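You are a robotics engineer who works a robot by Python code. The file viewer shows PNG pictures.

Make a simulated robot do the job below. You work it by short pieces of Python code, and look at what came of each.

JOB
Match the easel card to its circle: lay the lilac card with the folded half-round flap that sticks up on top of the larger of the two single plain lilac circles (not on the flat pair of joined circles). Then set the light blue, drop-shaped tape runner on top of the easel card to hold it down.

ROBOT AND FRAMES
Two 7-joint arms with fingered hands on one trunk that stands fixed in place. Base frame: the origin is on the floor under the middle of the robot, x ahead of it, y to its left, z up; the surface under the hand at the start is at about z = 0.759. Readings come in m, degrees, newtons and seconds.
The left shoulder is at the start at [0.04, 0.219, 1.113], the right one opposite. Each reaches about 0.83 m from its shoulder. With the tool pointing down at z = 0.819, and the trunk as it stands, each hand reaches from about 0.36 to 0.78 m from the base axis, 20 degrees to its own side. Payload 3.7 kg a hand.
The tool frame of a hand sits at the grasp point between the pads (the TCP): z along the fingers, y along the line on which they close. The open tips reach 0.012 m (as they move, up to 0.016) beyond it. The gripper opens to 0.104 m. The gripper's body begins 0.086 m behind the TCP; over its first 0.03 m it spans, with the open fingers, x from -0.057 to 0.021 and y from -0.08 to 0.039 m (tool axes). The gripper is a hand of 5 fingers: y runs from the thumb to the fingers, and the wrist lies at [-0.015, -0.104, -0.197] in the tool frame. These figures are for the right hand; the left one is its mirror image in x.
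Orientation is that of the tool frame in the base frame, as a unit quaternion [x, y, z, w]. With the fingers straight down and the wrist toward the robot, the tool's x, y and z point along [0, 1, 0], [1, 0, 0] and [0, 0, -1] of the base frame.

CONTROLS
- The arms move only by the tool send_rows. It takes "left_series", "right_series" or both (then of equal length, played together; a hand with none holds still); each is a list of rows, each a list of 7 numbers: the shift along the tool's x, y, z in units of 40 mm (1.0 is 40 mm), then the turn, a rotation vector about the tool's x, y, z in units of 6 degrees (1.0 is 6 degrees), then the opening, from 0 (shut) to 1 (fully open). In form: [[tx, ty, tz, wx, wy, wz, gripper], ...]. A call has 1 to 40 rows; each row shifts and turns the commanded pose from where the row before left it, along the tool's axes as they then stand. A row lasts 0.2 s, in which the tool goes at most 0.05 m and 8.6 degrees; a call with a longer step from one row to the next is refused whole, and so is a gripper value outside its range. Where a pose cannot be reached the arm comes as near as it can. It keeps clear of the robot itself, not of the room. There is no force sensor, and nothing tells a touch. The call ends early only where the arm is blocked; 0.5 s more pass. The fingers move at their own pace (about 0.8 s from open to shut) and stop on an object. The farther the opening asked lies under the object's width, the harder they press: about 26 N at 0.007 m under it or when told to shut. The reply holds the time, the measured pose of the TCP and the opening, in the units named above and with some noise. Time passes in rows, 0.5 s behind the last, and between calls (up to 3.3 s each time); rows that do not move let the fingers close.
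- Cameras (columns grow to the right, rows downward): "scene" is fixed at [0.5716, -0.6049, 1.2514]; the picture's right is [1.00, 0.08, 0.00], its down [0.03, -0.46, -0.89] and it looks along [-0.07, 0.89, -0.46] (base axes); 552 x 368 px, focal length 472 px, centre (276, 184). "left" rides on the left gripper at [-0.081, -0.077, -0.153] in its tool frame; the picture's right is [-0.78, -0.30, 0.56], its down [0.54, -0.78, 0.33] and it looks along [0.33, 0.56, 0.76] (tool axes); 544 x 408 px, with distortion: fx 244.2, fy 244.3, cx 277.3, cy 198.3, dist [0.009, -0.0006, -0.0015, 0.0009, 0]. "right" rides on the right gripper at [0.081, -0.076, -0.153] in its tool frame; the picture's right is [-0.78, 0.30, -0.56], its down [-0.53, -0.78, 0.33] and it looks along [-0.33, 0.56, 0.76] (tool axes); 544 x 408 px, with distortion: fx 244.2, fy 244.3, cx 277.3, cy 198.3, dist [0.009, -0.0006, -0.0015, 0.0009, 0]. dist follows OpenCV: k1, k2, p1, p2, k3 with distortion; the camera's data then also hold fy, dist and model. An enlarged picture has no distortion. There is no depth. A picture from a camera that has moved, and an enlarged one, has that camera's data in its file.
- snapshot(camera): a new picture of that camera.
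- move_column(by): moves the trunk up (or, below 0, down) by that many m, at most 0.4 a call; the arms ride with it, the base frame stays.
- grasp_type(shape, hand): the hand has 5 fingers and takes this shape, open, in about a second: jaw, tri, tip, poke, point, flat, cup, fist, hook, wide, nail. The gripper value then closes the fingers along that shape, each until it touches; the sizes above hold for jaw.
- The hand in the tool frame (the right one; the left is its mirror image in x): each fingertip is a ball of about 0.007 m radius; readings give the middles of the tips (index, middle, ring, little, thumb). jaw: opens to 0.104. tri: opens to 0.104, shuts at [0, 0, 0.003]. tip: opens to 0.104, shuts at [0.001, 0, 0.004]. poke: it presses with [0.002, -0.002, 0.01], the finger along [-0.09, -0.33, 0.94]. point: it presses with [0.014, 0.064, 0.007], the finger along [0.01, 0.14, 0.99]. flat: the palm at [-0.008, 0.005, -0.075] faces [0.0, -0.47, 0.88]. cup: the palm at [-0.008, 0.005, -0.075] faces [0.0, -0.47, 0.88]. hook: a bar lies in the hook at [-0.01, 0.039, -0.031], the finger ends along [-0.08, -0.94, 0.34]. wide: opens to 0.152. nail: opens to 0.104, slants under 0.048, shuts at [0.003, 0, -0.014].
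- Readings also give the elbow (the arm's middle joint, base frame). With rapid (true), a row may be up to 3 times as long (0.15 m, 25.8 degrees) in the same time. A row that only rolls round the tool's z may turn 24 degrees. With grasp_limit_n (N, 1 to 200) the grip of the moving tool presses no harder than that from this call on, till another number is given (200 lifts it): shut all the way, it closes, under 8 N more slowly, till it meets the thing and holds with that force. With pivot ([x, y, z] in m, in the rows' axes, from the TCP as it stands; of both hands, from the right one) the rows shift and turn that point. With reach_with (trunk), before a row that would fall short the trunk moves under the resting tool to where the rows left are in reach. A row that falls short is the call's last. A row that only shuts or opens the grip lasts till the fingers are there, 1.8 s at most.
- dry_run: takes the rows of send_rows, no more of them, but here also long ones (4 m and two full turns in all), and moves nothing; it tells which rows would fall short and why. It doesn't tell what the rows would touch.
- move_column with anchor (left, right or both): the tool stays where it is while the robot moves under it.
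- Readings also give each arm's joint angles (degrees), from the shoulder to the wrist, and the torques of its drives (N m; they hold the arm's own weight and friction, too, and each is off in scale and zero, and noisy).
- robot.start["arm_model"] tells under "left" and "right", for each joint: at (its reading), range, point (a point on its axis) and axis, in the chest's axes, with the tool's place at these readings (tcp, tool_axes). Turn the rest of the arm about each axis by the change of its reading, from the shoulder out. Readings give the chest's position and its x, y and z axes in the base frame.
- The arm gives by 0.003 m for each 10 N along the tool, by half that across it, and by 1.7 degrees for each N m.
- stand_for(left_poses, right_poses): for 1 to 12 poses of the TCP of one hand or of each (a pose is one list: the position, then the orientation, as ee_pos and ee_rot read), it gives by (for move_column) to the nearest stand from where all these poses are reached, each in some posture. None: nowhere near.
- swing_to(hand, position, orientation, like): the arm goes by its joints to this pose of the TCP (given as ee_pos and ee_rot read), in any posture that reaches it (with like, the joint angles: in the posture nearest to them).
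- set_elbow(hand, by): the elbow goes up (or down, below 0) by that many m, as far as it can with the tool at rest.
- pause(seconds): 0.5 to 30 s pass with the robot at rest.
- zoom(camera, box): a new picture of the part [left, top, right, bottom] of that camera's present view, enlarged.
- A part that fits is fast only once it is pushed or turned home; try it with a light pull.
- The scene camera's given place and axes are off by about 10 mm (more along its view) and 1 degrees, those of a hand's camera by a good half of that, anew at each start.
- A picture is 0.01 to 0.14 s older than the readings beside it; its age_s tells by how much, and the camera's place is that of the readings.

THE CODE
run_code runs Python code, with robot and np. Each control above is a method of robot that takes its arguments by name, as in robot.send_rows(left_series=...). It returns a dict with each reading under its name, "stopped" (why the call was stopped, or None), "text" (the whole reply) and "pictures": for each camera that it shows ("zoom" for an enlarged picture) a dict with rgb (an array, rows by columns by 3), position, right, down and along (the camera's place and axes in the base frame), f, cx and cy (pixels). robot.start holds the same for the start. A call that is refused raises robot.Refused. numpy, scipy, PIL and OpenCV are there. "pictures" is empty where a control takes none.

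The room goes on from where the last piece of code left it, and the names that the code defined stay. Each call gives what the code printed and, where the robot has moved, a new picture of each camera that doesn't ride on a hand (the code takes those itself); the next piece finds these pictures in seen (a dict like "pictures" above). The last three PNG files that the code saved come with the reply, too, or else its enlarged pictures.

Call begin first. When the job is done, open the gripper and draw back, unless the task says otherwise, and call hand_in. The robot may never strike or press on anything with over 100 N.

Request:
begin()

```text
The code runs in /workdir/runs/start0.
t: 0.0
left_ee_pos: [0.452, 0.385, 0.9716]
left_ee_rot: [0.707, 0.707, -0.001, 0.0]
left_finger_gap: 0.1036
left_shape: jaw
left_fingertips: [[-0.0069, 0.0576, 0.0024], [0.0111, 0.0593, 0.0035], [0.0277, 0.0601, 0.0004], [0.0429, 0.0567, -0.0187], [-0.0002, -0.0591, 0.0022]]
left_joint angles: [31.6, 65.8, -5.5, 115.7, 63.5, -90.8, 25.5]
left_joint torques: [11.79, 8.04, 4.57, 2.0, -0.25, 0.71, 0.02]
left_elbow: [0.1255, 0.5066, 1.0122]
right_ee_pos: [0.5675, -0.0962, 1.0329]
right_ee_rot: [0.707, 0.707, -0.001, -0.001]
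right_finger_gap: 0.1035
right_shape: jaw
right_fingertips: [[0.0053, 0.0572, 0.0028], [-0.0112, 0.059, 0.0042], [-0.0288, 0.0595, 0.0002], [-0.0434, 0.0578, -0.0191], [-0.0006, -0.059, 0.0021]]
right_joint angles: [97.7, 29.9, -78.8, 92.8, -115.3, 87.2, -119.0]
right_joint torques: [13.89, -0.15, 6.54, -0.5, -0.93, -0.36, -0.11]
right_elbow: [0.3222, -0.3585, 1.1545]
trunk travel left (down, up): [-0.35, 0.121]
chest position: [0.0028, 0.0017, 1.1112]
chest axes: [[1.0, -0.0002, -0.0018], [0.0002, 1.0, -0.0012], [0.0018, 0.0012, 1.0]]
at 0 s; pictures: scene
```

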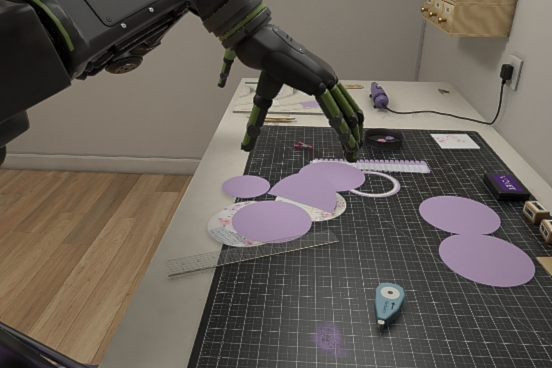

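```python
from PIL import Image
import json
def save(p,name,scale=1):
    im=Image.fromarray(np.asarray(p['rgb']).astype(np.uint8))
    if scale!=1: im=im.resize((int(im.width*scale),int(im.height*scale)),Image.LANCZOS)
    im.save(name)
print(robot.start.keys())
print(robot.start['arm_model'])
z=robot.zoom(camera='scene',box=[190,130,420,283])
print(z['text'])
Z0=z['pictures']['zoom']; save(Z0,'z0.png')
print({k:v for k,v in Z0.items() if k!='rgb'}, Z0['rgb'].shape)
r=robot.snapshot(camera='right'); R0=r['pictures']['right']; save(R0,'r0.png',2)
l=robot.snapshot(camera='left'); L0=l['pictures']['left']; save(L0,'l0.png',2)
print({k:v for k,v in R0.items() if k!='rgb'})
S0=robot.start['pictures']['scene']
print({k:v for k,v in S0.items() if k!='rgb'})
```

```text
dict_keys(['stopped', 'text', 't', 'left_ee_pos', 'left_ee_rot', 'left_finger_gap', 'left_shape', 'left_fingertips', 'left_joint angles', 'left_joint torques', 'left_elbow', 'right_ee_pos', 'right_ee_rot', 'right_finger_gap', 'right_shape', 'right_fingertips', 'right_joint angles', 'right_joint torques', 'right_elbow', 'trunk travel left (down, up)', 'chest position', 'chest axes', 'pictures', 'arm_model'])
{'left': {'at': [31.6, 65.8, -5.48, 115.72, 63.48, -90.81, 25.55], 'range': [[-66.0, 170.0], [-23.0, 147.0], [-147.0, 147.0], [2.0, 144.0], [-164.0, 164.0], [-115.0, 115.0], [-172.0, 172.0]], 'point': [[0.038, 0.1492, 0.0008], [0.038, 0.2178, 0.0009], [0.0585, 0.3046, -0.0321], [0.1242, 0.5064, -0.1003], [0.2024, 0.4821, -0.0507], [0.3439, 0.3961, 0.0599], [0.3771, 0.3962, 0.0161]], 'axis': [[0.0, -1.0, -0.0012], [0.8507, -0.0007, 0.5256], [-0.2154, -0.9126, 0.3476], [0.3959, -0.407, -0.8232], [-0.7107, 0.4318, -0.5553], [-0.3436, -0.9019, -0.2617], [-0.6038, -0.0013, 0.7971]], 'slides': [False, False, False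, False, False, False, False], 'tcp': [0.4488, 0.3814, -0.1371], 'tool_axes': [[-0.0002, 1.0, 0.0014], [1.0, 0.0002, 0.0025], [0.0025, 0.0014, -1.0]]}, 'right': {'at': [97.7, 29.93, -78.81, 92.82, -115.3, 87.17, -118.95], 'range': [[-66.0, 170.0], [-23.0, 147.0], [-147.0, 147.0], [2.0, 144.0], [-164.0, 164.0], [-115.0, 115.0], [-172.0, 172.0]], 'point': [[0.038, -0.152, 0.0005], [0.038, -0.2205, 0.0004], [0.1197, -0.268, 0.0115], [0.3195, -0.3618, 0.0427], [0.376, -0.2891, 0.0691], [0.4588, -0.1153, 0.1196], [0.492, -0.1152, 0.0758]], 'axis': [[0.0, -1.0, -0.0012], [0.1359, 0.0012, -0.9907], [0.8586, -0.4991, 0.1171], [-0.2293, -0.1694, 0.9585], [0.4158, 0.8733, 0.2538], [-0.6977, 0.4853, -0.527], [0.6032, 0.0012, -0.7976]], 'slides': [False, False, False, False, False, False, False], 'tcp': [0.5636, -0.0999, -0.0774], 'tool_axes': [[0.0004, 1.0, 0.0018], [1.0, -0.0004, 0.0018], [0.0018, 0.0018, -1.0]]}}
2.40 times; it has an f, cx and cy of its own
{'position': array([ 0.5716, -0.6049,  1.2514]), 'right': array([0.9972, 0.0753, 0.    ]), 'down': array([ 0.0344, -0.4555, -0.8896]), 'along': array([-0.067 ,  0.887 , -0.4568]), 'f': 1132.7, 'cx': 206.4, 'cy': 130.0, 'age_s': 0.023} (368, 552, 3)
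{'position': array([ 0.4914, -0.0156,  1.1852]), 'right': array([ 0.2978, -0.7764,  0.5554]), 'down': array([-0.7775, -0.535 , -0.3308]), 'along': array([ 0.554 , -0.3332, -0.763 ]), 'f': 244.2, 'cx': 277.3, 'cy': 198.3, 'fy': 244.3, 'dist': array([ 0.009 , -0.0006, -0.0015,  0.0009,  0.    ]), 'model': 'radial', 'age_s': 0.037}
{'position': array([ 0.5716, -0.6049,  1.2514]), 'right': array([0.9972, 0.0753, 0.    ]), 'down': array([ 0.0344, -0.4555, -0.8896]), 'along': array([-0.067 ,  0.887 , -0.4568]), 'f': 472.0, 'cx': 276.0, 'cy': 184.0, 'age_s': 0.023}
at 0 s; pictures: z0.png, r0.png, l0.png
```

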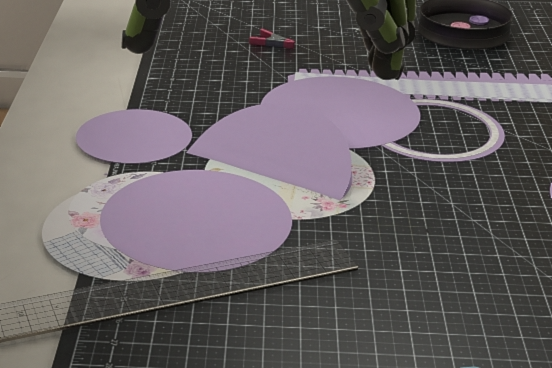

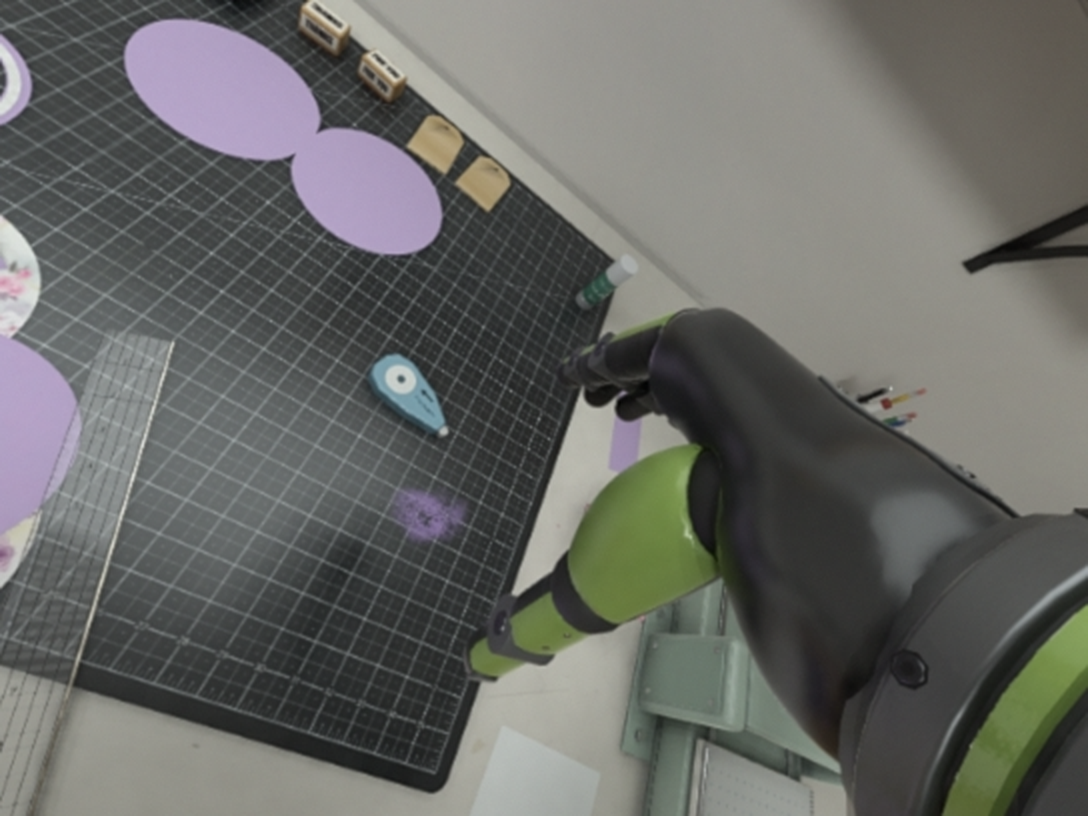

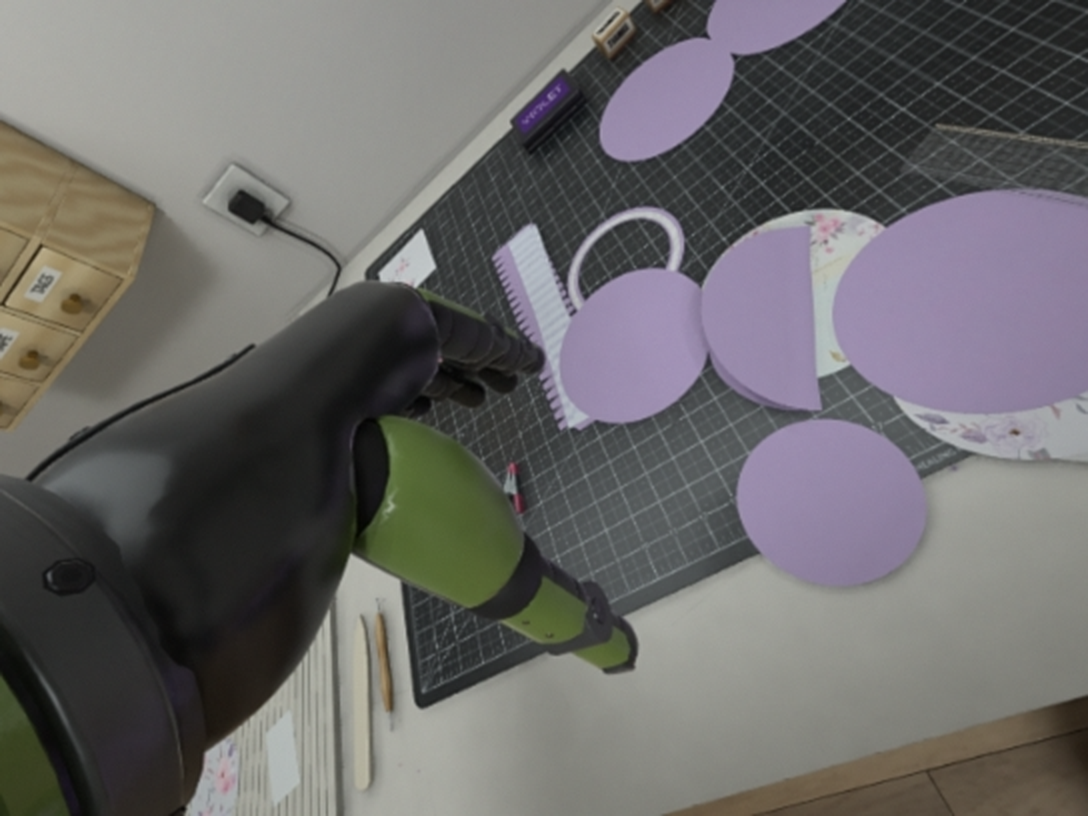

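```python
z=robot.zoom(camera='left',box=[260,90,440,225]); ZL=z['pictures']['zoom']; save(ZL,'a.png',2)
print({k:v for k,v in ZL.items() if k!='rgb'})
z=robot.zoom(camera='scene',box=[255,145,375,225]); ZS=z['pictures']['zoom']; save(ZS,'b.png',2)
print({k:v for k,v in ZS.items() if k!='rgb'})
z=robot.zoom(camera='scene',box=[345,270,437,331]); ZT=z['pictures']['zoom']; save(ZT,'c.png',2)
print({k:v for k,v in ZT.items() if k!='rgb'})
```

```text
{'position': array([0.3769, 0.3027, 1.1229]), 'right': array([-0.2976, -0.7771, -0.5546]), 'down': array([-0.7772,  0.5346, -0.3319]), 'along': array([ 0.5544,  0.3323, -0.763 ]), 'f': 741.4, 'cx': 52.5, 'cy': 327.9, 'age_s': 0.022}
{'position': array([ 0.5716, -0.6049,  1.2514]), 'right': array([0.9972, 0.0753, 0.    ]), 'down': array([ 0.0344, -0.4555, -0.8896]), 'along': array([-0.067 ,  0.887 , -0.4568]), 'f': 2171.0, 'cx': 96.6, 'cy': 179.4, 'age_s': 0.023}
{'position': array([ 0.5716, -0.6049,  1.2514]), 'right': array([0.9972, 0.0753, 0.    ]), 'down': array([ 0.0344, -0.4555, -0.8896]), 'along': array([-0.067 ,  0.887 , -0.4568]), 'f': 2831.7, 'cx': -414.0, 'cy': -515.0, 'age_s': 0.023}
at 0 s; pictures: a.png, b.png, c.png
```

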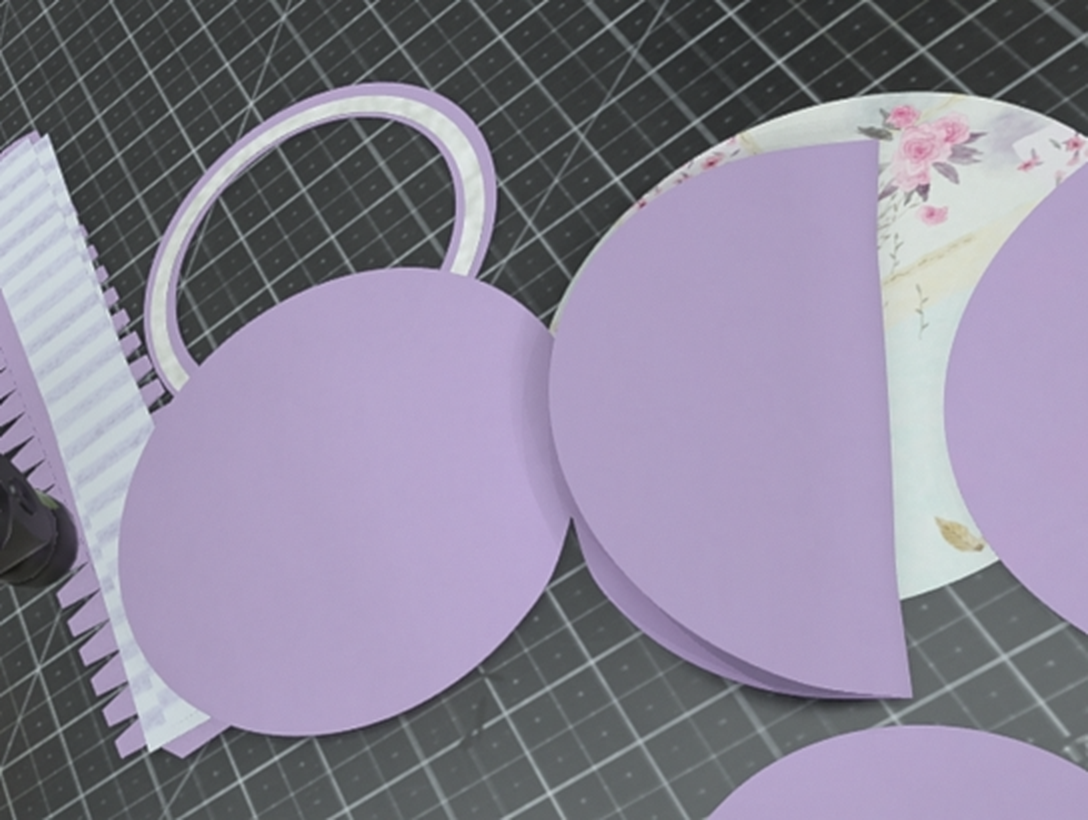

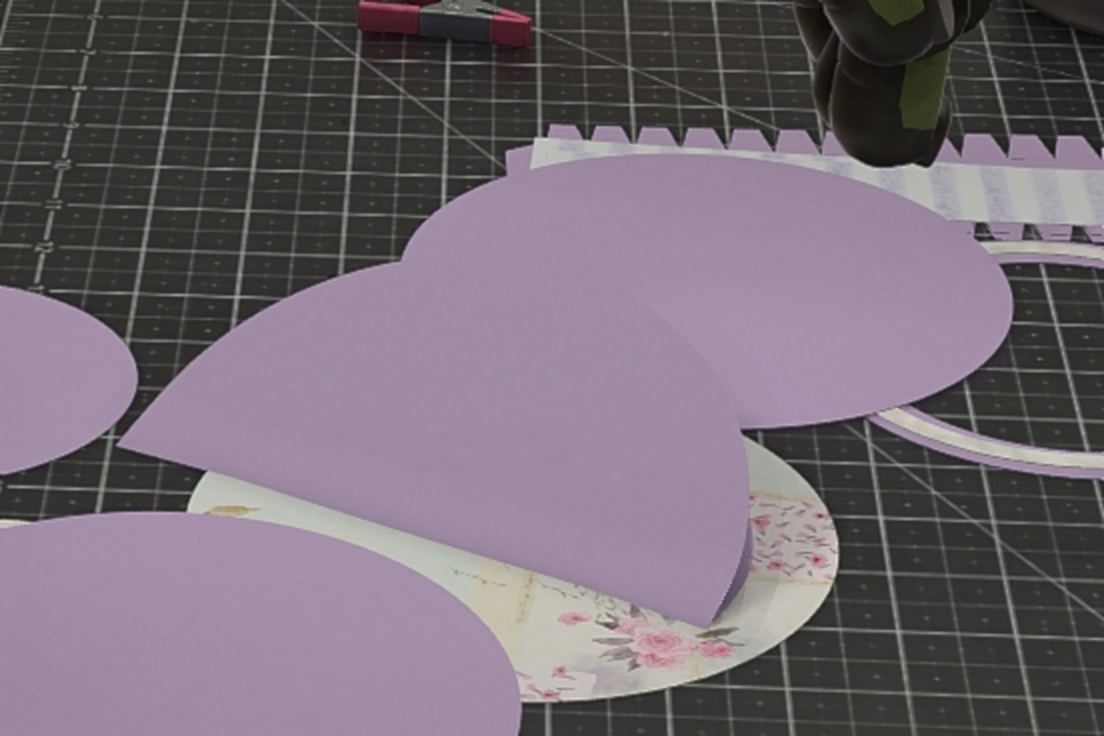

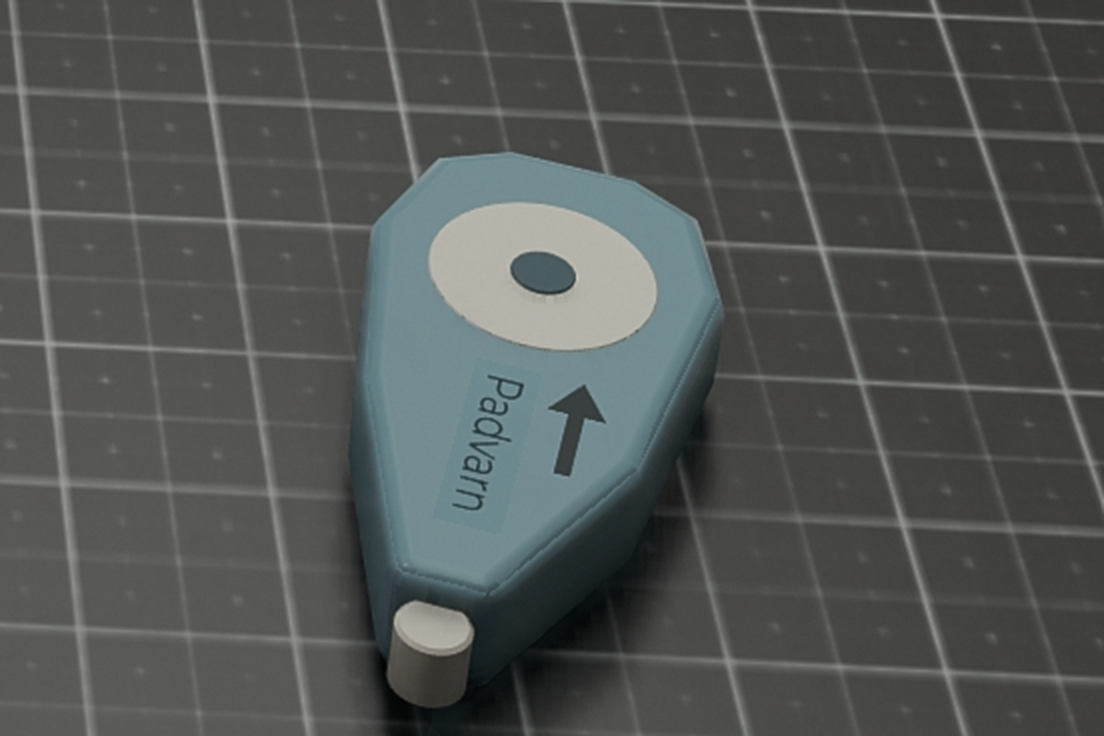

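```python
import cv2
from scipy.spatial.transform import Rotation as Rot
np.set_printoptions(precision=4,suppress=True,linewidth=160)
def ray(p,u,v):
    if 'dist' in p and p.get('dist') is not None:
        K=np.array([[p['f'],0,p['cx']],[0,p.get('fy',p['f']),p['cy']],[0,0,1]])
        x,y=cv2.undistortPoints(np.array([[[u,v]]],float),K,np.array(p['dist']))[0,0]
    else:
        x=(u-p['cx'])/p['f']; y=(v-p['cy'])/p['f']
    d=x*np.array(p['right'])+y*np.array(p['down'])+np.array(p['along'])
    return np.array(p['position']),d/np.linalg.norm(d)
def onz(p,u,v,z=0.759):
    o,d=ray(p,u,v); return o+d*(z-o[2])/d[2]
def tri(*obs):
    A=np.zeros((3,3));b=np.zeros(3);rs=[]
    for p,u,v in obs:
        o,d=ray(p,u,v);M=np.eye(3)-np.outer(d,d);A+=M;b+=M@o;rs.append((o,M))
    X=np.linalg.solve(A,b)
    return X,[round(float(np.linalg.norm(M@(X-o))),4) for o,M in rs]
def proj(p,X):
    X=np.asarray(X,float)-np.array(p['position'])
    x=X@np.array(p['right']);y=X@np.array(p['down']);z=X@np.array(p['along'])
    x=x/z;y=y/z
    if 'dist' in p and p.get('dist') is not None:
        k1,k2,p1,p2,k3=p['dist'];r2=x*x+y*y;k=1+k1*r2+k2*r2*r2+k3*r2**3
        x,y=x*k+2*p1*x*y+p2*(r2+2*x*x), y*k+p1*(r2+2*y*y)+2*p2*x*y
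    return np.stack([p['cx']+p['f']*x,p['cy']+p.get('fy',p['f'])*y],-1)
print('fold corner A',tri((ZL,911/2,696/2),(ZS,117/2,445/2)), onz(ZL,911/2,696/2),onz(ZS,117/2,445/2))
print('fold corner B',tri((ZL,877/2,141/2),(ZS,709/2,627/2)), onz(ZL,877/2,141/2),onz(ZS,709/2,627/2))
print('neck',onz(ZL,572/2,518/2))
def fitc(P):
    P=np.array(P)[:,:2];A=np.c_[2*P,np.ones(len(P))];s=np.linalg.lstsq(A,(P**2).sum(1),rcond=None)[0]
    r=np.sqrt(s[2]+s[0]**2+s[1]**2);return s[:2],r,np.abs(np.linalg.norm(P-s[:2],axis=1)-r).max()
print('card circle L',fitc([onz(ZL,u/2,v/2) for u,v in [(119,570),(155,420),(200,360),(400,267),(475,278),(545,325),(560,560),(450,690),(300,736),(210,716)]]))
print('card circle S',fitc([onz(ZS,u/2,v/2) for u,v in [(402,260),(505,177),(680,153),(950,218),(1013,305),(900,405),(745,428)]]))
print('big S',fitc([onz(Z0,u,v) for u,v in [(100,220),(190,170),(292,220),(200,271),(130,184),(260,185)]]))
print('big L',fitc([onz(L0,u/2,v/2) for u,v in [(833,315),(885,227),(1000,190),(895,397),(990,414),(1080,400)]]))
print('small L',fitc([onz(L0,u/2,v/2) for u,v in [(737,495),(825,419),(927,510),(845,585)]]))
print('small S',fitc([onz(Z0,u,v) for u,v in [(76,138),(135,109),(192,134),(133,163)]]))
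print('tape',tri((ZT,543/2,272/2),(R0,400/2,378/2)),tri((ZT,433/2,625/2),(R0,444/2,432/2)))
```

```text
fold corner A (array([0.4919, 0.2771, 0.7762]), [0.0049, 0.0049]) [0.5029 0.2771 0.759 ] [0.4846 0.3049 0.759 ]
fold corner B (array([0.6234, 0.2065, 0.7744]), [0.0022, 0.0022]) [0.637  0.2025 0.759 ] [0.6232 0.2301 0.759 ]
neck [0.5907 0.3179 0.759 ]
card circle L (array([0.644 , 0.3723]), np.float64(0.0773496956198261), np.float64(0.0008327306059134759))
card circle S (array([0.6271, 0.4044]), np.float64(0.07915888449671228), np.float64(0.0010163870270457481))
big S (array([0.5019, 0.1933]), np.float64(0.07892908924700022), np.float64(0.0018478268883865973))
big L (array([0.5188, 0.1658]), np.float64(0.07869158744820037), np.float64(0.0012291234190376088))
small L (array([0.4512, 0.3084]), np.float64(0.05379956693367707), np.float64(0.00018735794377830461))
small S (array([0.4321, 0.3363]), np.float64(0.05494146559434219), np.float64(0.0003392913384037133))
tape (array([ 0.6999, -0.0445,  0.7889]), [0.0008, 0.0008]) (array([ 0.6799, -0.1019,  0.7839]), [0.0006, 0.0006])
at 0 s; pictures: none, as the robot has not moved
```

```python
ST={'last':robot.start}
GRIP={'left':1.0,'right':1.0}
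def pose(h,r=None):
    r=r or ST['last']; return np.array(r[h+'_ee_pos'],float),Rot.from_quat(r[h+'_ee_rot'])
def mkrows(p0,R0,p1,R1,g,step=0.03,astep=6.0,g0=None):
    dv=(R0.inv()*R1).as_rotvec()
    n=int(max(1,np.ceil(np.linalg.norm(p1-p0)/step),np.ceil(np.degrees(np.linalg.norm(dv))/astep)))
    rows=[];R=R0
    for i in range(n):
        t=R.inv().apply((p1-p0)/n)/0.04
        gg=g if g0 is None else g0+(g-g0)*(i+1)/n
        rows.append([*map(float,t),*map(float,np.degrees(dv/n)/6),float(gg)])
        R=R*Rot.from_rotvec(dv/n)
    return rows
def show(h,r=None):
    r=r or ST['last']
    print(h,'t',r['t'],'pos',np.array(r[h+'_ee_pos']),'rot',r[h+'_ee_rot'],'gap',r[h+'_finger_gap'],'q',r[h+'_joint angles'],'elbow',r[h+'_elbow'],'stopped',r['stopped'])
def go(h,p,R=None,g=None,step=0.03,astep=6.0,dry=False,**kw):
    p0,R0=pose(h)
    if R is None:R=R0
    if g is None:g=GRIP[h]
    rows=mkrows(p0,R0,np.array(p,float),R,g,step,astep)
    if dry:
        r=robot.dry_run(**{h+'_series':rows[:40]});print(r['text']);return r
    GRIP[h]=g
    for i in range(0,len(rows),40):
        r=robot.send_rows(**{h+'_series':rows[i:i+40]},**kw);ST['last']=r
        if r['stopped']:break
    show(h);pp,RR=pose(h)
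    print('   err mm',(pp-np.array(p))*1000,'deg',round(np.degrees((RR.inv()*R).magnitude()),2))
    return r
VIEWS=[]
def snap(h,name=None,scale=2):
    r=robot.snapshot(camera=h);p=r['pictures'][h]
    p['hand']=h;p['tcp']=pose(h,r if h+'_ee_pos' in r else None) if h!='scene' else None
    VIEWS.append(p)
    if name:save(p,name,scale)
    return p
def zoom(h,box,name=None,scale=2):
    p=robot.zoom(camera=h,box=[int(b) for b in box])['pictures']['zoom']
    if name:save(p,name,scale)
    return p
Rdown=Rot.from_matrix(np.array([[0,1,0],[1,0,0],[0,0,-1]]).T)
def Rz(a):return Rot.from_euler('z',a,degrees=True)
for p,h in((L0,'left'),(R0,'right')):
    p['hand']=h;p['tcp']=pose(h,robot.start);VIEWS.append(p)
print(r.keys(), r['text'])
go('left',[0.42,0.42,0.87],Rz(-45)*Rdown,dry=True)
go('left',[0.42,0.42,0.87],Rz(-30)*Rdown,dry=True)
```

```text
dict_keys(['stopped', 'text', 'taken', 'pictures']) taken
every row is in reach
left fingertips at the last pose, as now bent (base frame): [[0.456, 0.373, 0.869], [0.469, 0.384, 0.868], [0.481, 0.395, 0.872], [0.49, 0.408, 0.891], [0.377, 0.46, 0.87]]
every row is in reach
left fingertips at the last pose, as now bent (base frame): [[0.467, 0.384, 0.869], [0.476, 0.398, 0.868], [0.485, 0.412, 0.872], [0.49, 0.427, 0.891], [0.368, 0.448, 0.87]]
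at 0 s; pictures: scene
```

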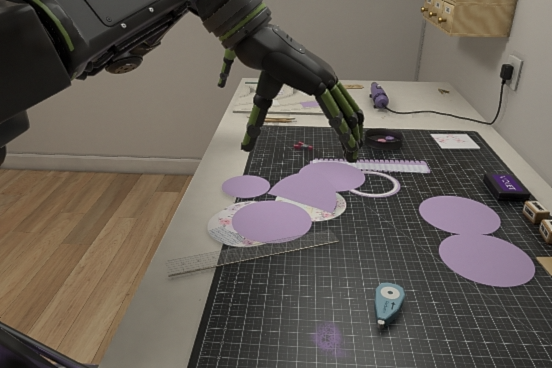

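```python
go('left',[0.44,0.44,0.87],Rz(-30)*Rdown)
L1=snap('left','a.png')
print({k:v for k,v in L1.items() if k!='rgb'})
go('left',[0.55,0.50,0.88],Rz(-60)*Rdown)
L2=snap('left','b.png')
```

```text
left t 2.5 pos [0.4397 0.4395 0.8721] rot [0.864, 0.503, 0.0, -0.001] gap 0.1036 q [6.6, 64.8, 9.3, 99.4, 81.8, -75.1, -24.3] elbow [0.0723, 0.5073, 0.9818] stopped None
   err mm [-0.3 -0.5  2.1] deg 0.43
{'position': array([0.334 , 0.4051, 1.0239]), 'right': array([-0.6424, -0.5278, -0.5557]), 'down': array([-0.4102,  0.8493, -0.3323]), 'along': array([ 0.6474,  0.0144, -0.7621]), 'f': 244.2, 'cx': 277.3, 'cy': 198.3, 'fy': 244.3, 'dist': array([ 0.009 , -0.0006, -0.0015,  0.0009,  0.    ]), 'model': 'radial', 'age_s': 0.03, 'hand': 'left', 'tcp': (array([0.4397, 0.4395, 0.8721]), Rotation.from_matrix(array([[ 0.4937,  0.8696, -0.001 ],
                            [ 0.8696, -0.4937,  0.0017],
                            [ 0.001 , -0.0017, -1.    ]])))}
left t 4.8 pos [0.5517 0.4996 0.8795] rot [0.967, 0.256, 0.0, 0.0] gap 0.1038 q [71.2, 44.8, -24.4, 26.2, 74.5, -96.6, -86.1] elbow [0.2629, 0.4405, 1.0581] stopped None
   err mm [ 1.7 -0.4 -0.5] deg 0.34
at 5 s; pictures: scene, a.png, b.png
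```

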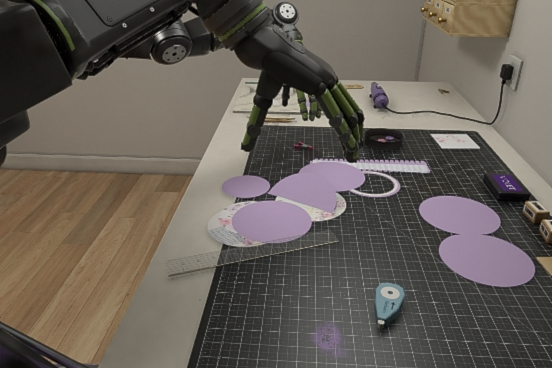

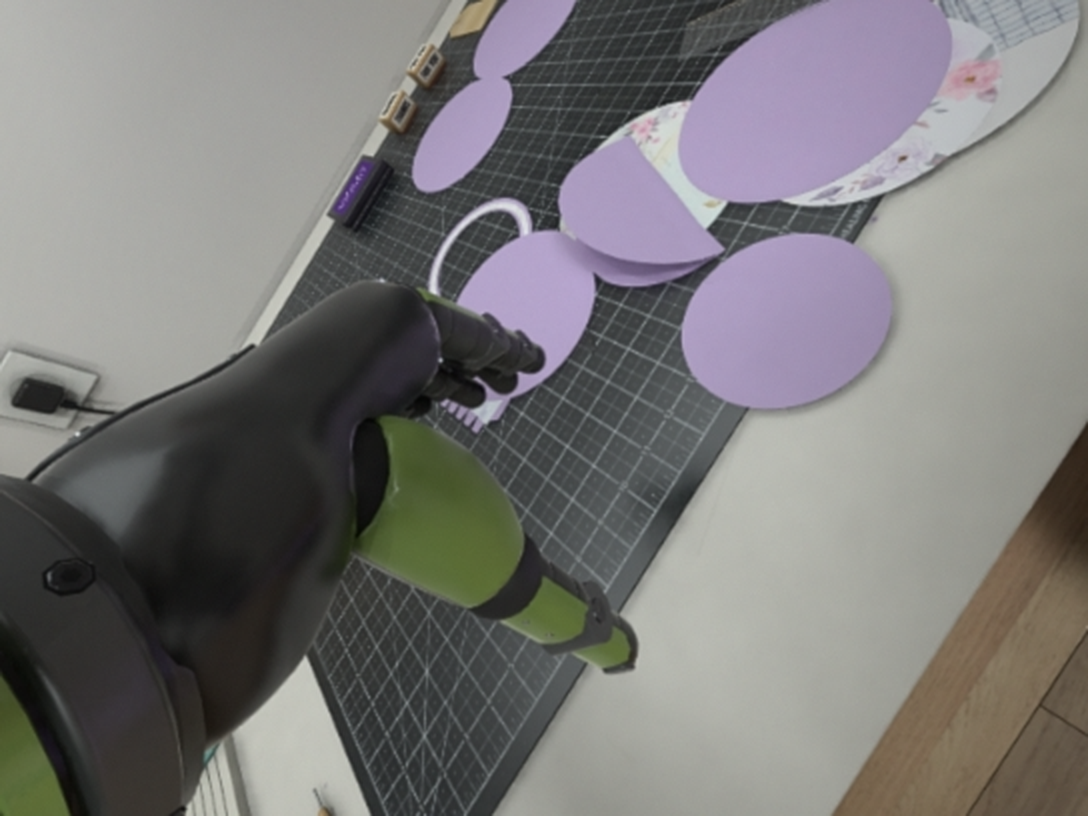

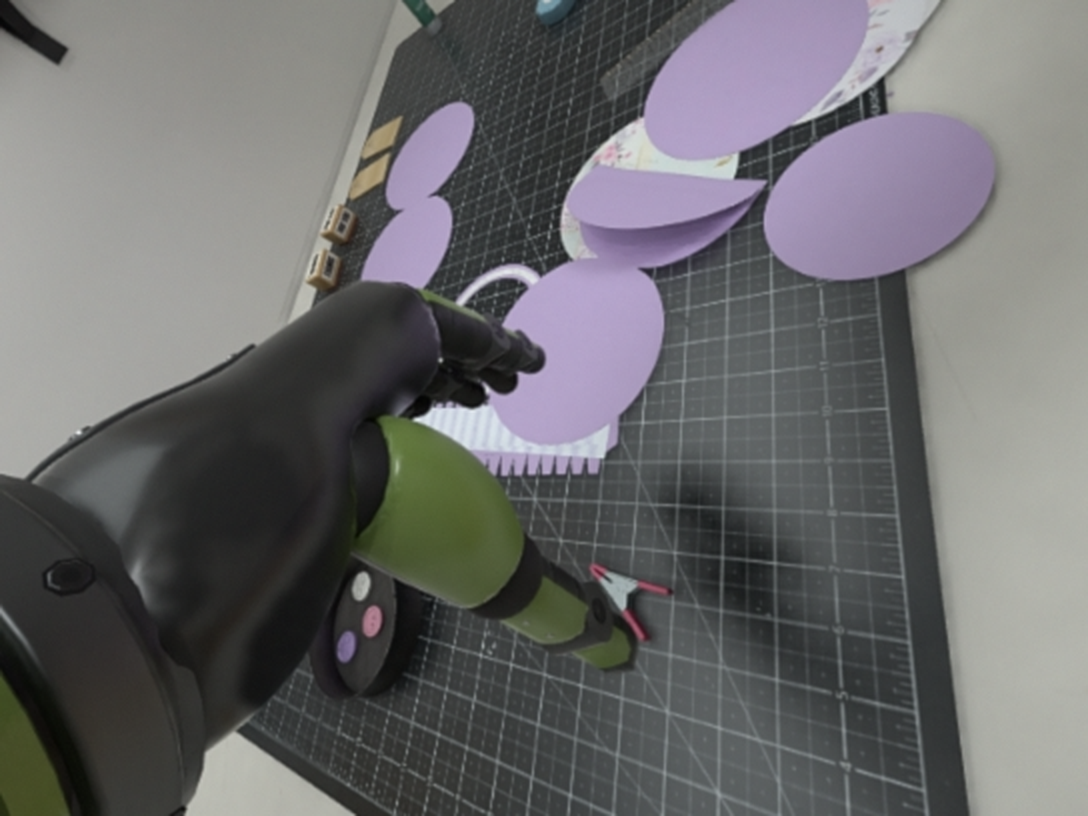

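```python
Z2=zoom('left',[260,50,400,155],'a.png'); Z2['tcp']=L2['tcp']
go('left',[0.60,0.36,0.90],Rz(-30)*Rdown)
L3=snap('left','b.png')
go('left',[0.50,0.30,0.90],Rz(15)*Rdown)
L4=snap('left','c.png')
```

```text
left t 7.2 pos [0.6    0.3564 0.9012] rot [0.867, 0.499, 0.003, 0.001] gap 0.1038 q [53.1, 42.3, -21.7, 73.2, 63.6, -81.8, -23.4] elbow [0.2445, 0.4281, 0.9825] stopped None
   err mm [ 0.  -3.6  1.2] deg 0.39
left t 9.3 pos [0.4966 0.3026 0.8991] rot [0.608, 0.794, -0.004, 0.0] gap 0.1038 q [37.8, 46.0, -22.8, 115.9, 35.3, -99.5, 45.4] elbow [0.195, 0.4421, 0.9465] stopped None
   err mm [-3.4  2.6 -0.9] deg 0.47
at 9 s; pictures: scene, a.png, b.png, c.png
```

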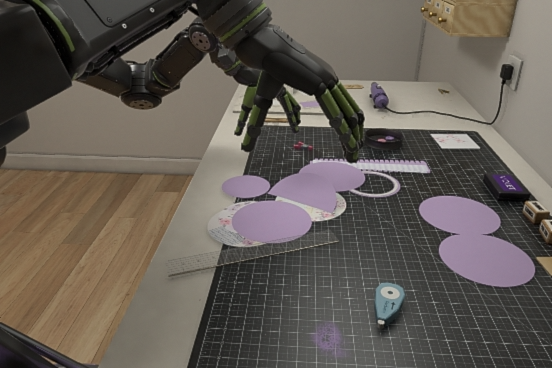

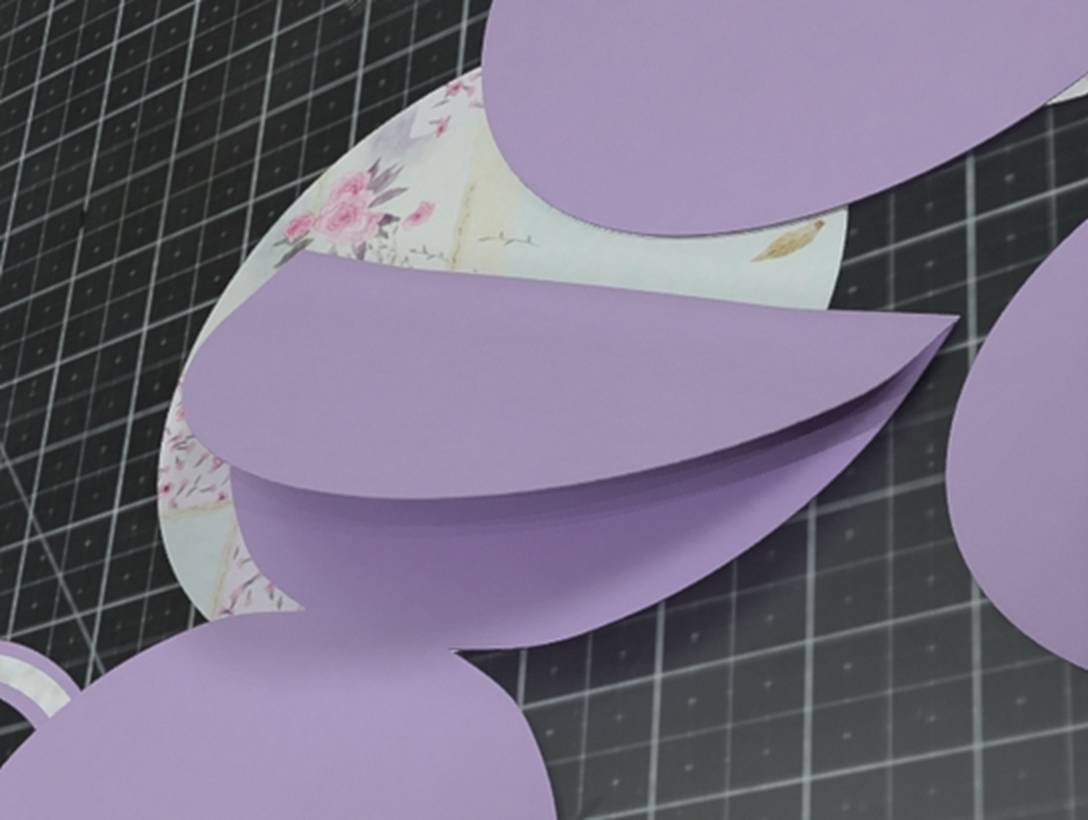

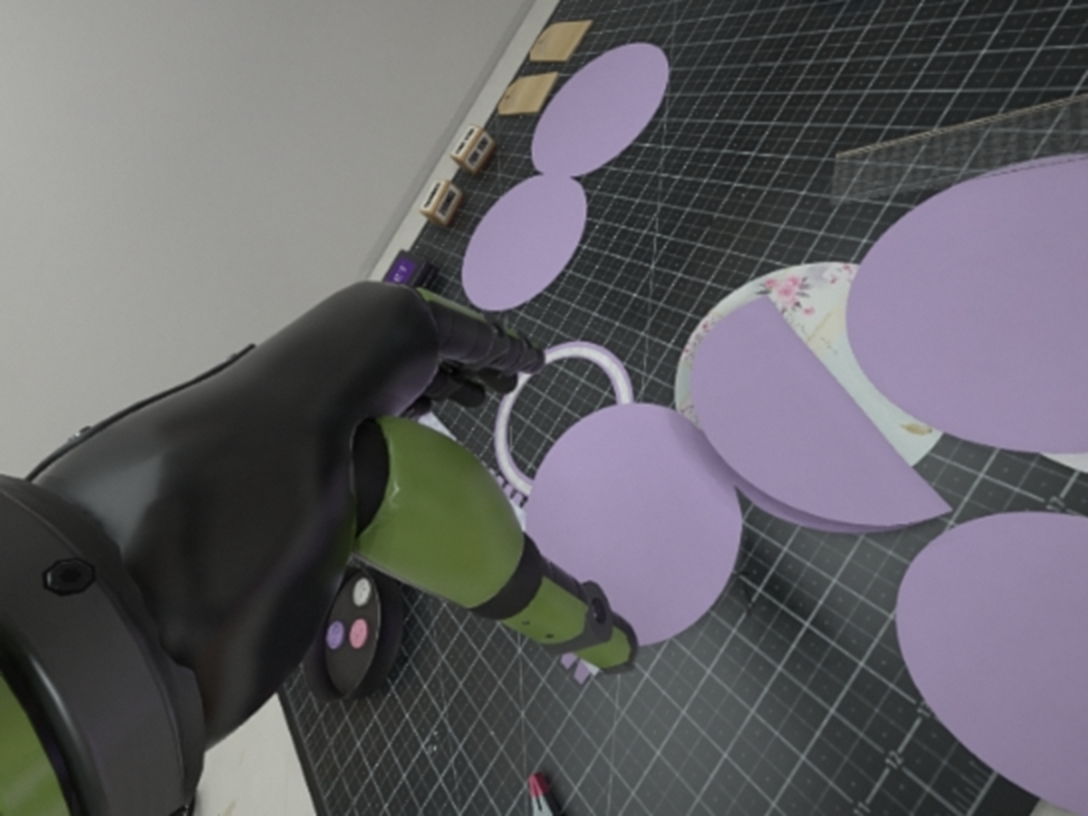

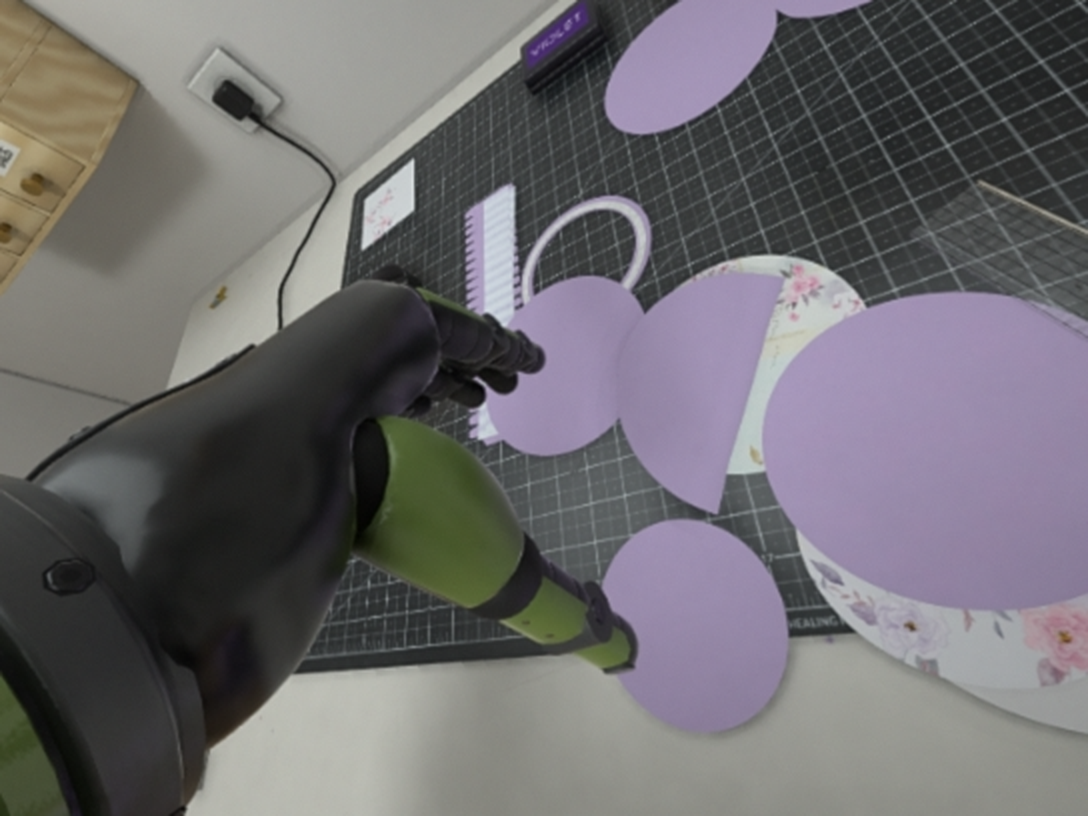

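```python
from scipy.optimize import least_squares
CAL={'left':np.zeros(6),'right':np.zeros(6),'scene':np.zeros(6)}
def cal(p,c):
    # c: rotvec and shift in the camera's own axes
    M=np.array([p['right'],p['down'],p['along']],float).T
    U,_,Vt=np.linalg.svd(M);M=U@Vt
    M2=M@Rot.from_rotvec(c[:3]).as_matrix()
    q=dict(p);q['position']=np.array(p['position'])+M@c[3:6];q['right'],q['down'],q['along']=M2.T
    return q
LV=[L0,L1,L2,L3,L4]
pts={'A':{0:(820,409),1:(724,251),2:(767,181),3:(951,511),4:(717,514)},
'B':{0:(809,226),1:(631,137),2:(598,166),3:(767,295),4:(784,277)},
'rul':{0:(937,126),3:(836,156),4:(978,181)},
'leaf':{0:(836,354),1:(712,203),2:(723,162),3:(915,428),4:(756,455)},
'neck':{0:(708,351),1:(595,274),2:(637,268),3:(736,487)},
'pairneck':{0:(733,55),1:(503,78),2:(430,196),3:(572,177),4:(777,13)},
'rose':{1:(972,77),4:(1063,637)},
'rose2':{0:(1015,432),1:(903,158),2:(880,48),4:(909,626)}}
def res(c):
    V=[cal(p,c) for p in LV];out=[]
    for k,o in pts.items():
        X,_=tri(*[(V[i],u/2-.25,v/2-.25) for i,(u,v) in o.items()])
        for i,(u,v) in o.items(): out+=list(proj(V[i],X)-np.array([u/2-.25,v/2-.25]))
    return np.r_[out,c[:3]/0.01*0.7,c[3:]/0.006*0.7]
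print(np.std(res(np.zeros(6))))
s=least_squares(res,np.zeros(6),x_scale=0.01);print(s.x,np.std(s.fun))
V=[cal(p,s.x) for p in LV]
for k,o in pts.items():print(k,tri(*[(V[i],u/2-.25,v/2-.25) for i,(u,v) in o.items()]))
CAL['left']=s.x
def ortho(p,x0=0.36,x1=0.80,y0=0.05,y1=0.55,z=0.759,res=0.0005):
    xs=np.arange(x1,x0,-res);ys=np.arange(y1,y0,-res)
    X,Y=np.meshgrid(xs,ys,indexing='ij');P=np.stack([X,Y,np.full_like(X,z)],-1)
    uv=proj(p,P).astype(np.float32)
    return cv2.remap(np.asarray(p['rgb']).astype(np.uint8),uv[...,0],uv[...,1],cv2.INTER_CUBIC)
Image.fromarray(np.vstack([np.hstack([ortho(V[0],res=.0008),ortho(V[2],res=.0008)]),np.hstack([ortho(V[3],res=.0008),ortho(V[4],res=.0008)])])).save('a.png')
```

```text
1.490346046193307
[ 0.0034 -0.0132 -0.0121  0.0009  0.0053 -0.0015] 0.4630292451279871
A (array([0.5025, 0.2819, 0.7648]), [0.0002, 0.0002, 0.0007, 0.0001, 0.0004])
B (array([0.637 , 0.2094, 0.7644]), [0.0004, 0.001, 0.001, 0.001, 0.0009])
rul (array([0.6473, 0.1085, 0.7652]), [0.001, 0.0001, 0.0008])
leaf (array([0.5312, 0.2528, 0.7647]), [0.0003, 0.001, 0.001, 0.0001, 0.0008])
neck (array([0.5894, 0.3231, 0.7635]), [0.0005, 0.0008, 0.0015, 0.0011])
pairneck (array([0.8672, 0.1543, 0.7673]), [0.0021, 0.0005, 0.0004, 0.0007, 0.001])
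rose (array([0.4311, 0.1617, 0.7679]), [0.0006, 0.0006])
rose2 (array([0.4385, 0.2094, 0.7664]), [0.0006, 0.0005, 0.0007, 0.0003])
at 9 s; pictures: a.png
```

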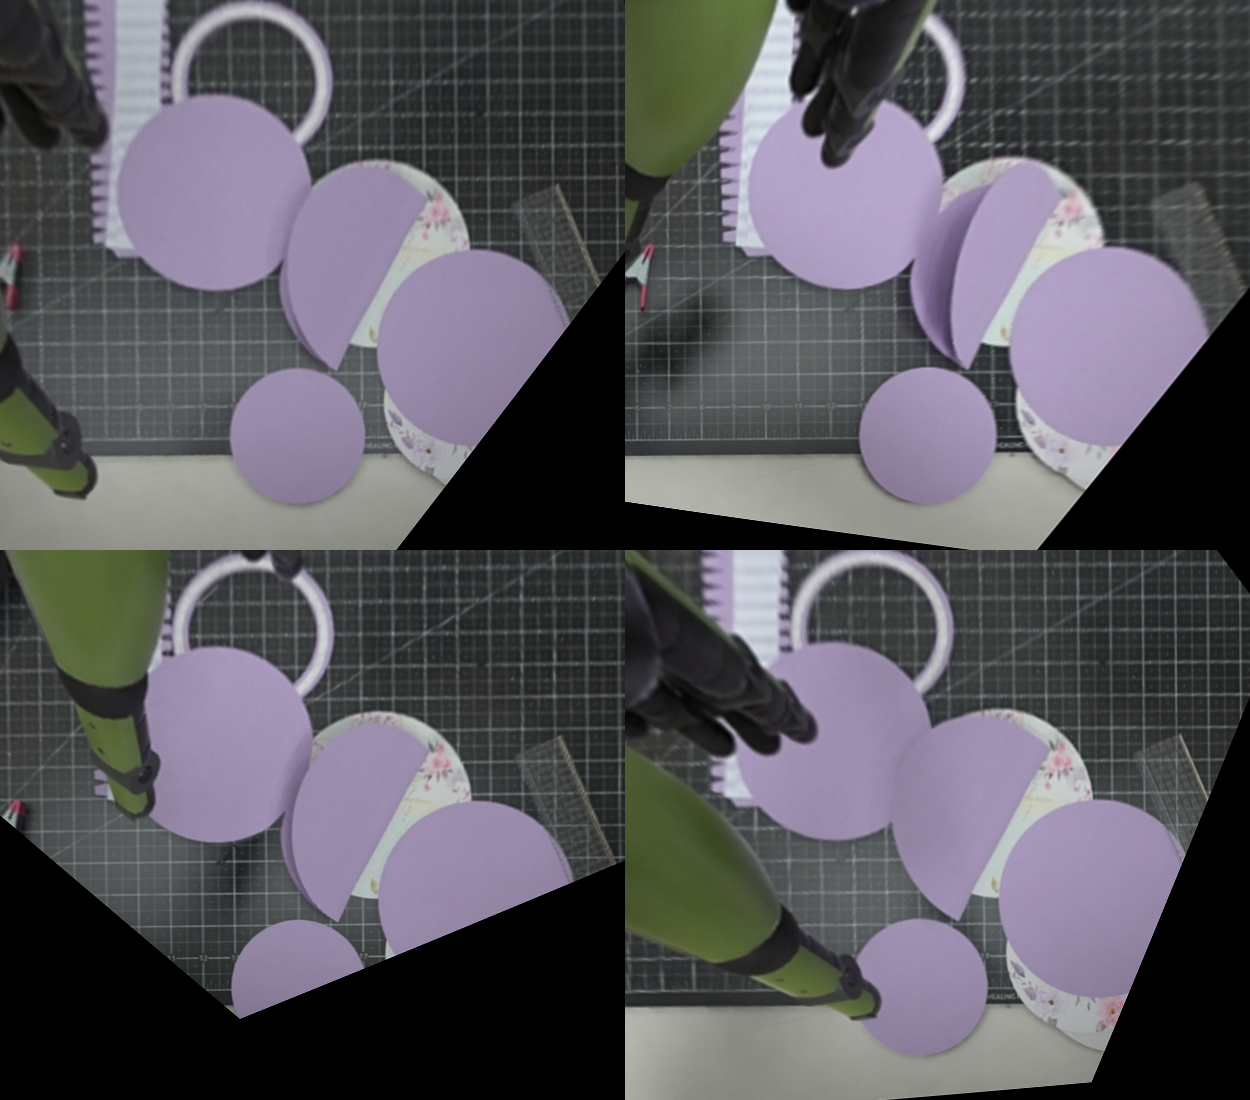

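```python
c=CAL['left']
ZLc=cal(ZL,c);Z2c=cal(Z2,c)
A,e=tri((ZLc,911/2,696/2),(Z2c,960/2,316/2),(V[3],951/2,511/2),(V[4],717/2,514/2));print(A,e)
B,e=tri((ZLc,877/2,141/2),(Z2c,303/2,250/2),(V[3],767/2,295/2),(V[4],784/2,277/2));print(B,e)
M=(A+B)/2;f=(B-A);f[2]=0;print('fold len',np.linalg.norm(f));f/=np.linalg.norm(f);n=np.array([-f[1],f[0],0]);print(M,f,n,np.degrees(np.arctan2(f[1],f[0])))
edge={'ZL':(ZLc,[(750,155),(640,210),(575,290),(549,390),(560,480),(600,560),(680,635),(780,682)]),
'Z2':(Z2c,[(240,300),(190,365),(183,410),(215,455),(300,490),(400,499),(550,488),(700,457),(850,402),(900,372)]),
'L1':(V[1],[(559,200),(580,165),(580,240),(640,262),(690,262)]),
'L3':(V[3],[(692,380),(715,330),(720,455),(800,512),(880,526)]),
'L4':(V[4],[(617,390),(650,312),(710,278),(640,455),(680,497)])}
def flapres(x,pr=False):
    al,r,off=x;d=n*np.cos(al)+np.array([0,0,np.sin(al)]);N=np.cross(f,d);out=[]
    for k,(p,l) in edge.items():
        rr=[]
        for u,v in l:
            o,dd=ray(p,u/2-.25,v/2-.25);X=o+dd*((M-o)@N)/(dd@N)
            rr.append(np.linalg.norm(X-M-d*off)-r)
        if pr:print(k,np.array(rr)*1000)
        out+=rr
    return np.array(out)
s2=least_squares(flapres,[0.4,0.077,0],loss='soft_l1',f_scale=0.001);print(np.degrees(s2.x[0]),s2.x[1:]);flapres(s2.x,True)
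for zc in (0.764,):
    print('card circle',fitc([onz(ZLc,u/2,v/2,zc) for u,v in [(119,570),(155,420),(200,360),(400,267),(475,278),(545,325),(560,560),(450,690),(300,736),(210,716)]]))
    print('big L0',fitc([onz(V[0],u/2,v/2,zc) for u,v in [(833,315),(885,227),(1000,190),(895,397),(990,414),(1080,400)]]))
    print('big L4',fitc([onz(V[4],u/2,v/2,zc) for u,v in [(763,440),(865,310),(960,293),(800,530),(1000,611),(1080,599)]]))
    print('big L1',fitc([onz(V[1],u/2,v/2,zc) for u,v in [(679,140),(692,100),(740,203),(790,198),(952,40),(935,100)]]))
```

```text
[0.5021 0.2818 0.7639] [0.0008, 0.0007, 0.0001, 0.0003]
[0.6361 0.2094 0.7651] [0.001, 0.001, 0.0008, 0.0007]
fold len 0.15233759428110744
[0.5691 0.2456 0.7645] [ 0.88   -0.4751  0.    ] [0.4751 0.88   0.    ] -28.36295065782589
26.009246555165603 [0.0778 0.0027]
ZL [-0.9659 -0.4072 -0.6249 -0.4077  0.8416  2.0345  2.1672  1.4156]
Z2 [ 0.5561  1.3401  1.6031  0.8834  0.2722 -0.472  -0.4827  0.729   1.7957  1.0146]
L1 [ 1.0484 -0.3629 -1.0975 -1.8365 -0.6136]
L3 [-0.9917 -2.4819 -0.7617  0.09   -0.8023]
L4 [ 0.696   0.391  -0.4296 -1.9702 -1.2391]
card circle (array([0.6414, 0.3777]), np.float64(0.0772855544918659), np.float64(0.0012083319607835152))
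big L0 (array([0.5184, 0.1715]), np.float64(0.07807769820828248), np.float64(0.0013309625165160155))
big L4 (array([0.519 , 0.1719]), np.float64(0.0775110776022918), np.float64(0.0003594889477966656))
big L1 (array([0.5204, 0.1707]), np.float64(0.07810495551727815), np.float64(0.0007644802077304141))
at 9 s; pictures: none, as the robot has not moved
```

```python
def shape(h,s):
    r=robot.grasp_type(shape=s,hand=h);ST['last']=r;GRIP[h]=1.0;print(s,r[h+'_fingertips'],r[h+'_finger_gap']);return r
def grip(h,g,n=1,**kw):
    GRIP[h]=g;r=robot.send_rows(**{h+'_series':[[0,0,0,0,0,0,g]]*n},**kw);ST['last']=r
    print('grip',g,'gap',r[h+'_finger_gap'],r[h+'_fingertips'],r['stopped']);return r
Rs=Rot.from_euler('x',-22,degrees=True)*Rdown
go('right',[0.5675,-0.10,1.0],Rs)
def profile(h='right',x=0.0):
    p,R=pose(h)
    uv=proj(S0,p+R.apply([0,-0.03,-0.07]))
    z=zoom('scene',[max(0,uv[0]-135),max(0,uv[1]-90),max(0,uv[0]-135)+270,max(0,uv[1]-90)+180])
    ys=np.arange(-0.13,0.09,0.0004);zs=np.arange(-0.17,0.03,0.0004)
    Zg,Yg=np.meshgrid(zs,ys,indexing='ij');P=np.stack([np.full_like(Yg,x),Yg,Zg],-1)
    W=p+R.apply(P.reshape(-1,3));uv=proj(z,W).reshape(*Yg.shape,2).astype(np.float32)
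    im=cv2.remap(np.asarray(z['rgb']).astype(np.uint8),uv[...,0],uv[...,1],cv2.INTER_CUBIC)
    im=(255*(im/255.)**0.6).astype(np.uint8)
    for t in ST['last'][h+'_fingertips']:
        cv2.circle(im,(int((t[1]+0.13)/0.0004),int((t[2]+0.17)/0.0004)),17,(255,0,0),1)
    for yy in np.arange(-0.12,0.09,0.02):
        for zz in np.arange(-0.16,0.03,0.02): cv2.circle(im,(int((yy+0.13)/0.0004),int((zz+0.17)/0.0004)),1,(255,255,0),-1)
    return im
ims=[]
for s_ in ('tri','tip'):
    shape('right',s_);grip('right',0.2);ims.append(profile());grip('right',0.0);ims.append(profile())
Image.fromarray(np.vstack([np.hstack(ims[:2]),np.hstack(ims[2:])])).save('a.png')
```

```text
right t 10.5 pos [ 0.5663 -0.1012  1.0001] rot [0.696, 0.693, -0.132, 0.135] gap 0.1035 q [100.4, 20.1, -89.7, 89.5, -122.8, 96.7, -121.6] elbow [0.3395, -0.3103, 1.1667] stopped None
   err mm [-1.2 -1.2  0.1] deg 0.42
tri [[0.0088, 0.058, 0.0025], [-0.0092, 0.0581, 0.004], [-0.0247, -0.0073, -0.0522], [-0.0362, -0.0093, -0.0564], [-0.0006, -0.059, 0.0021]] 0.102
grip 0.2 gap 0.0201 [[0.0088, 0.0177, 0.0044], [-0.0084, 0.0165, 0.0046], [-0.0258, -0.0063, -0.0554], [-0.0365, -0.008, -0.0622], [0.0008, -0.0179, 0.0028]] None
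grip 0.0 gap 0.0001 [[0.0093, 0.0017, 0.0043], [-0.0083, 0.0021, 0.0022], [-0.0255, -0.0067, -0.0569], [-0.0359, -0.0076, -0.063], [0.0002, -0.0037, 0.0018]] None
tip [[0.0032, 0.0563, 0.0035], [-0.009, -0.0052, -0.0451], [-0.0255, -0.0067, -0.0569], [-0.036, -0.0076, -0.0625], [-0.0001, -0.0515, 0.0042]] 0.0933
grip 0.2 gap 0.02 [[-0.0003, 0.0156, 0.0045], [-0.009, -0.0026, -0.0477], [-0.0255, -0.0072, -0.0558], [-0.0371, -0.0075, -0.0609], [-0.0003, -0.0169, 0.0021]] None
grip 0.0 gap 0.0 [[0.0022, 0.0011, 0.0033], [-0.0094, -0.0029, -0.0489], [-0.0255, -0.0075, -0.0581], [-0.0363, -0.0081, -0.064], [-0.0009, -0.0061, 0.0022]] None
at 20 s; pictures: scene, a.png
```

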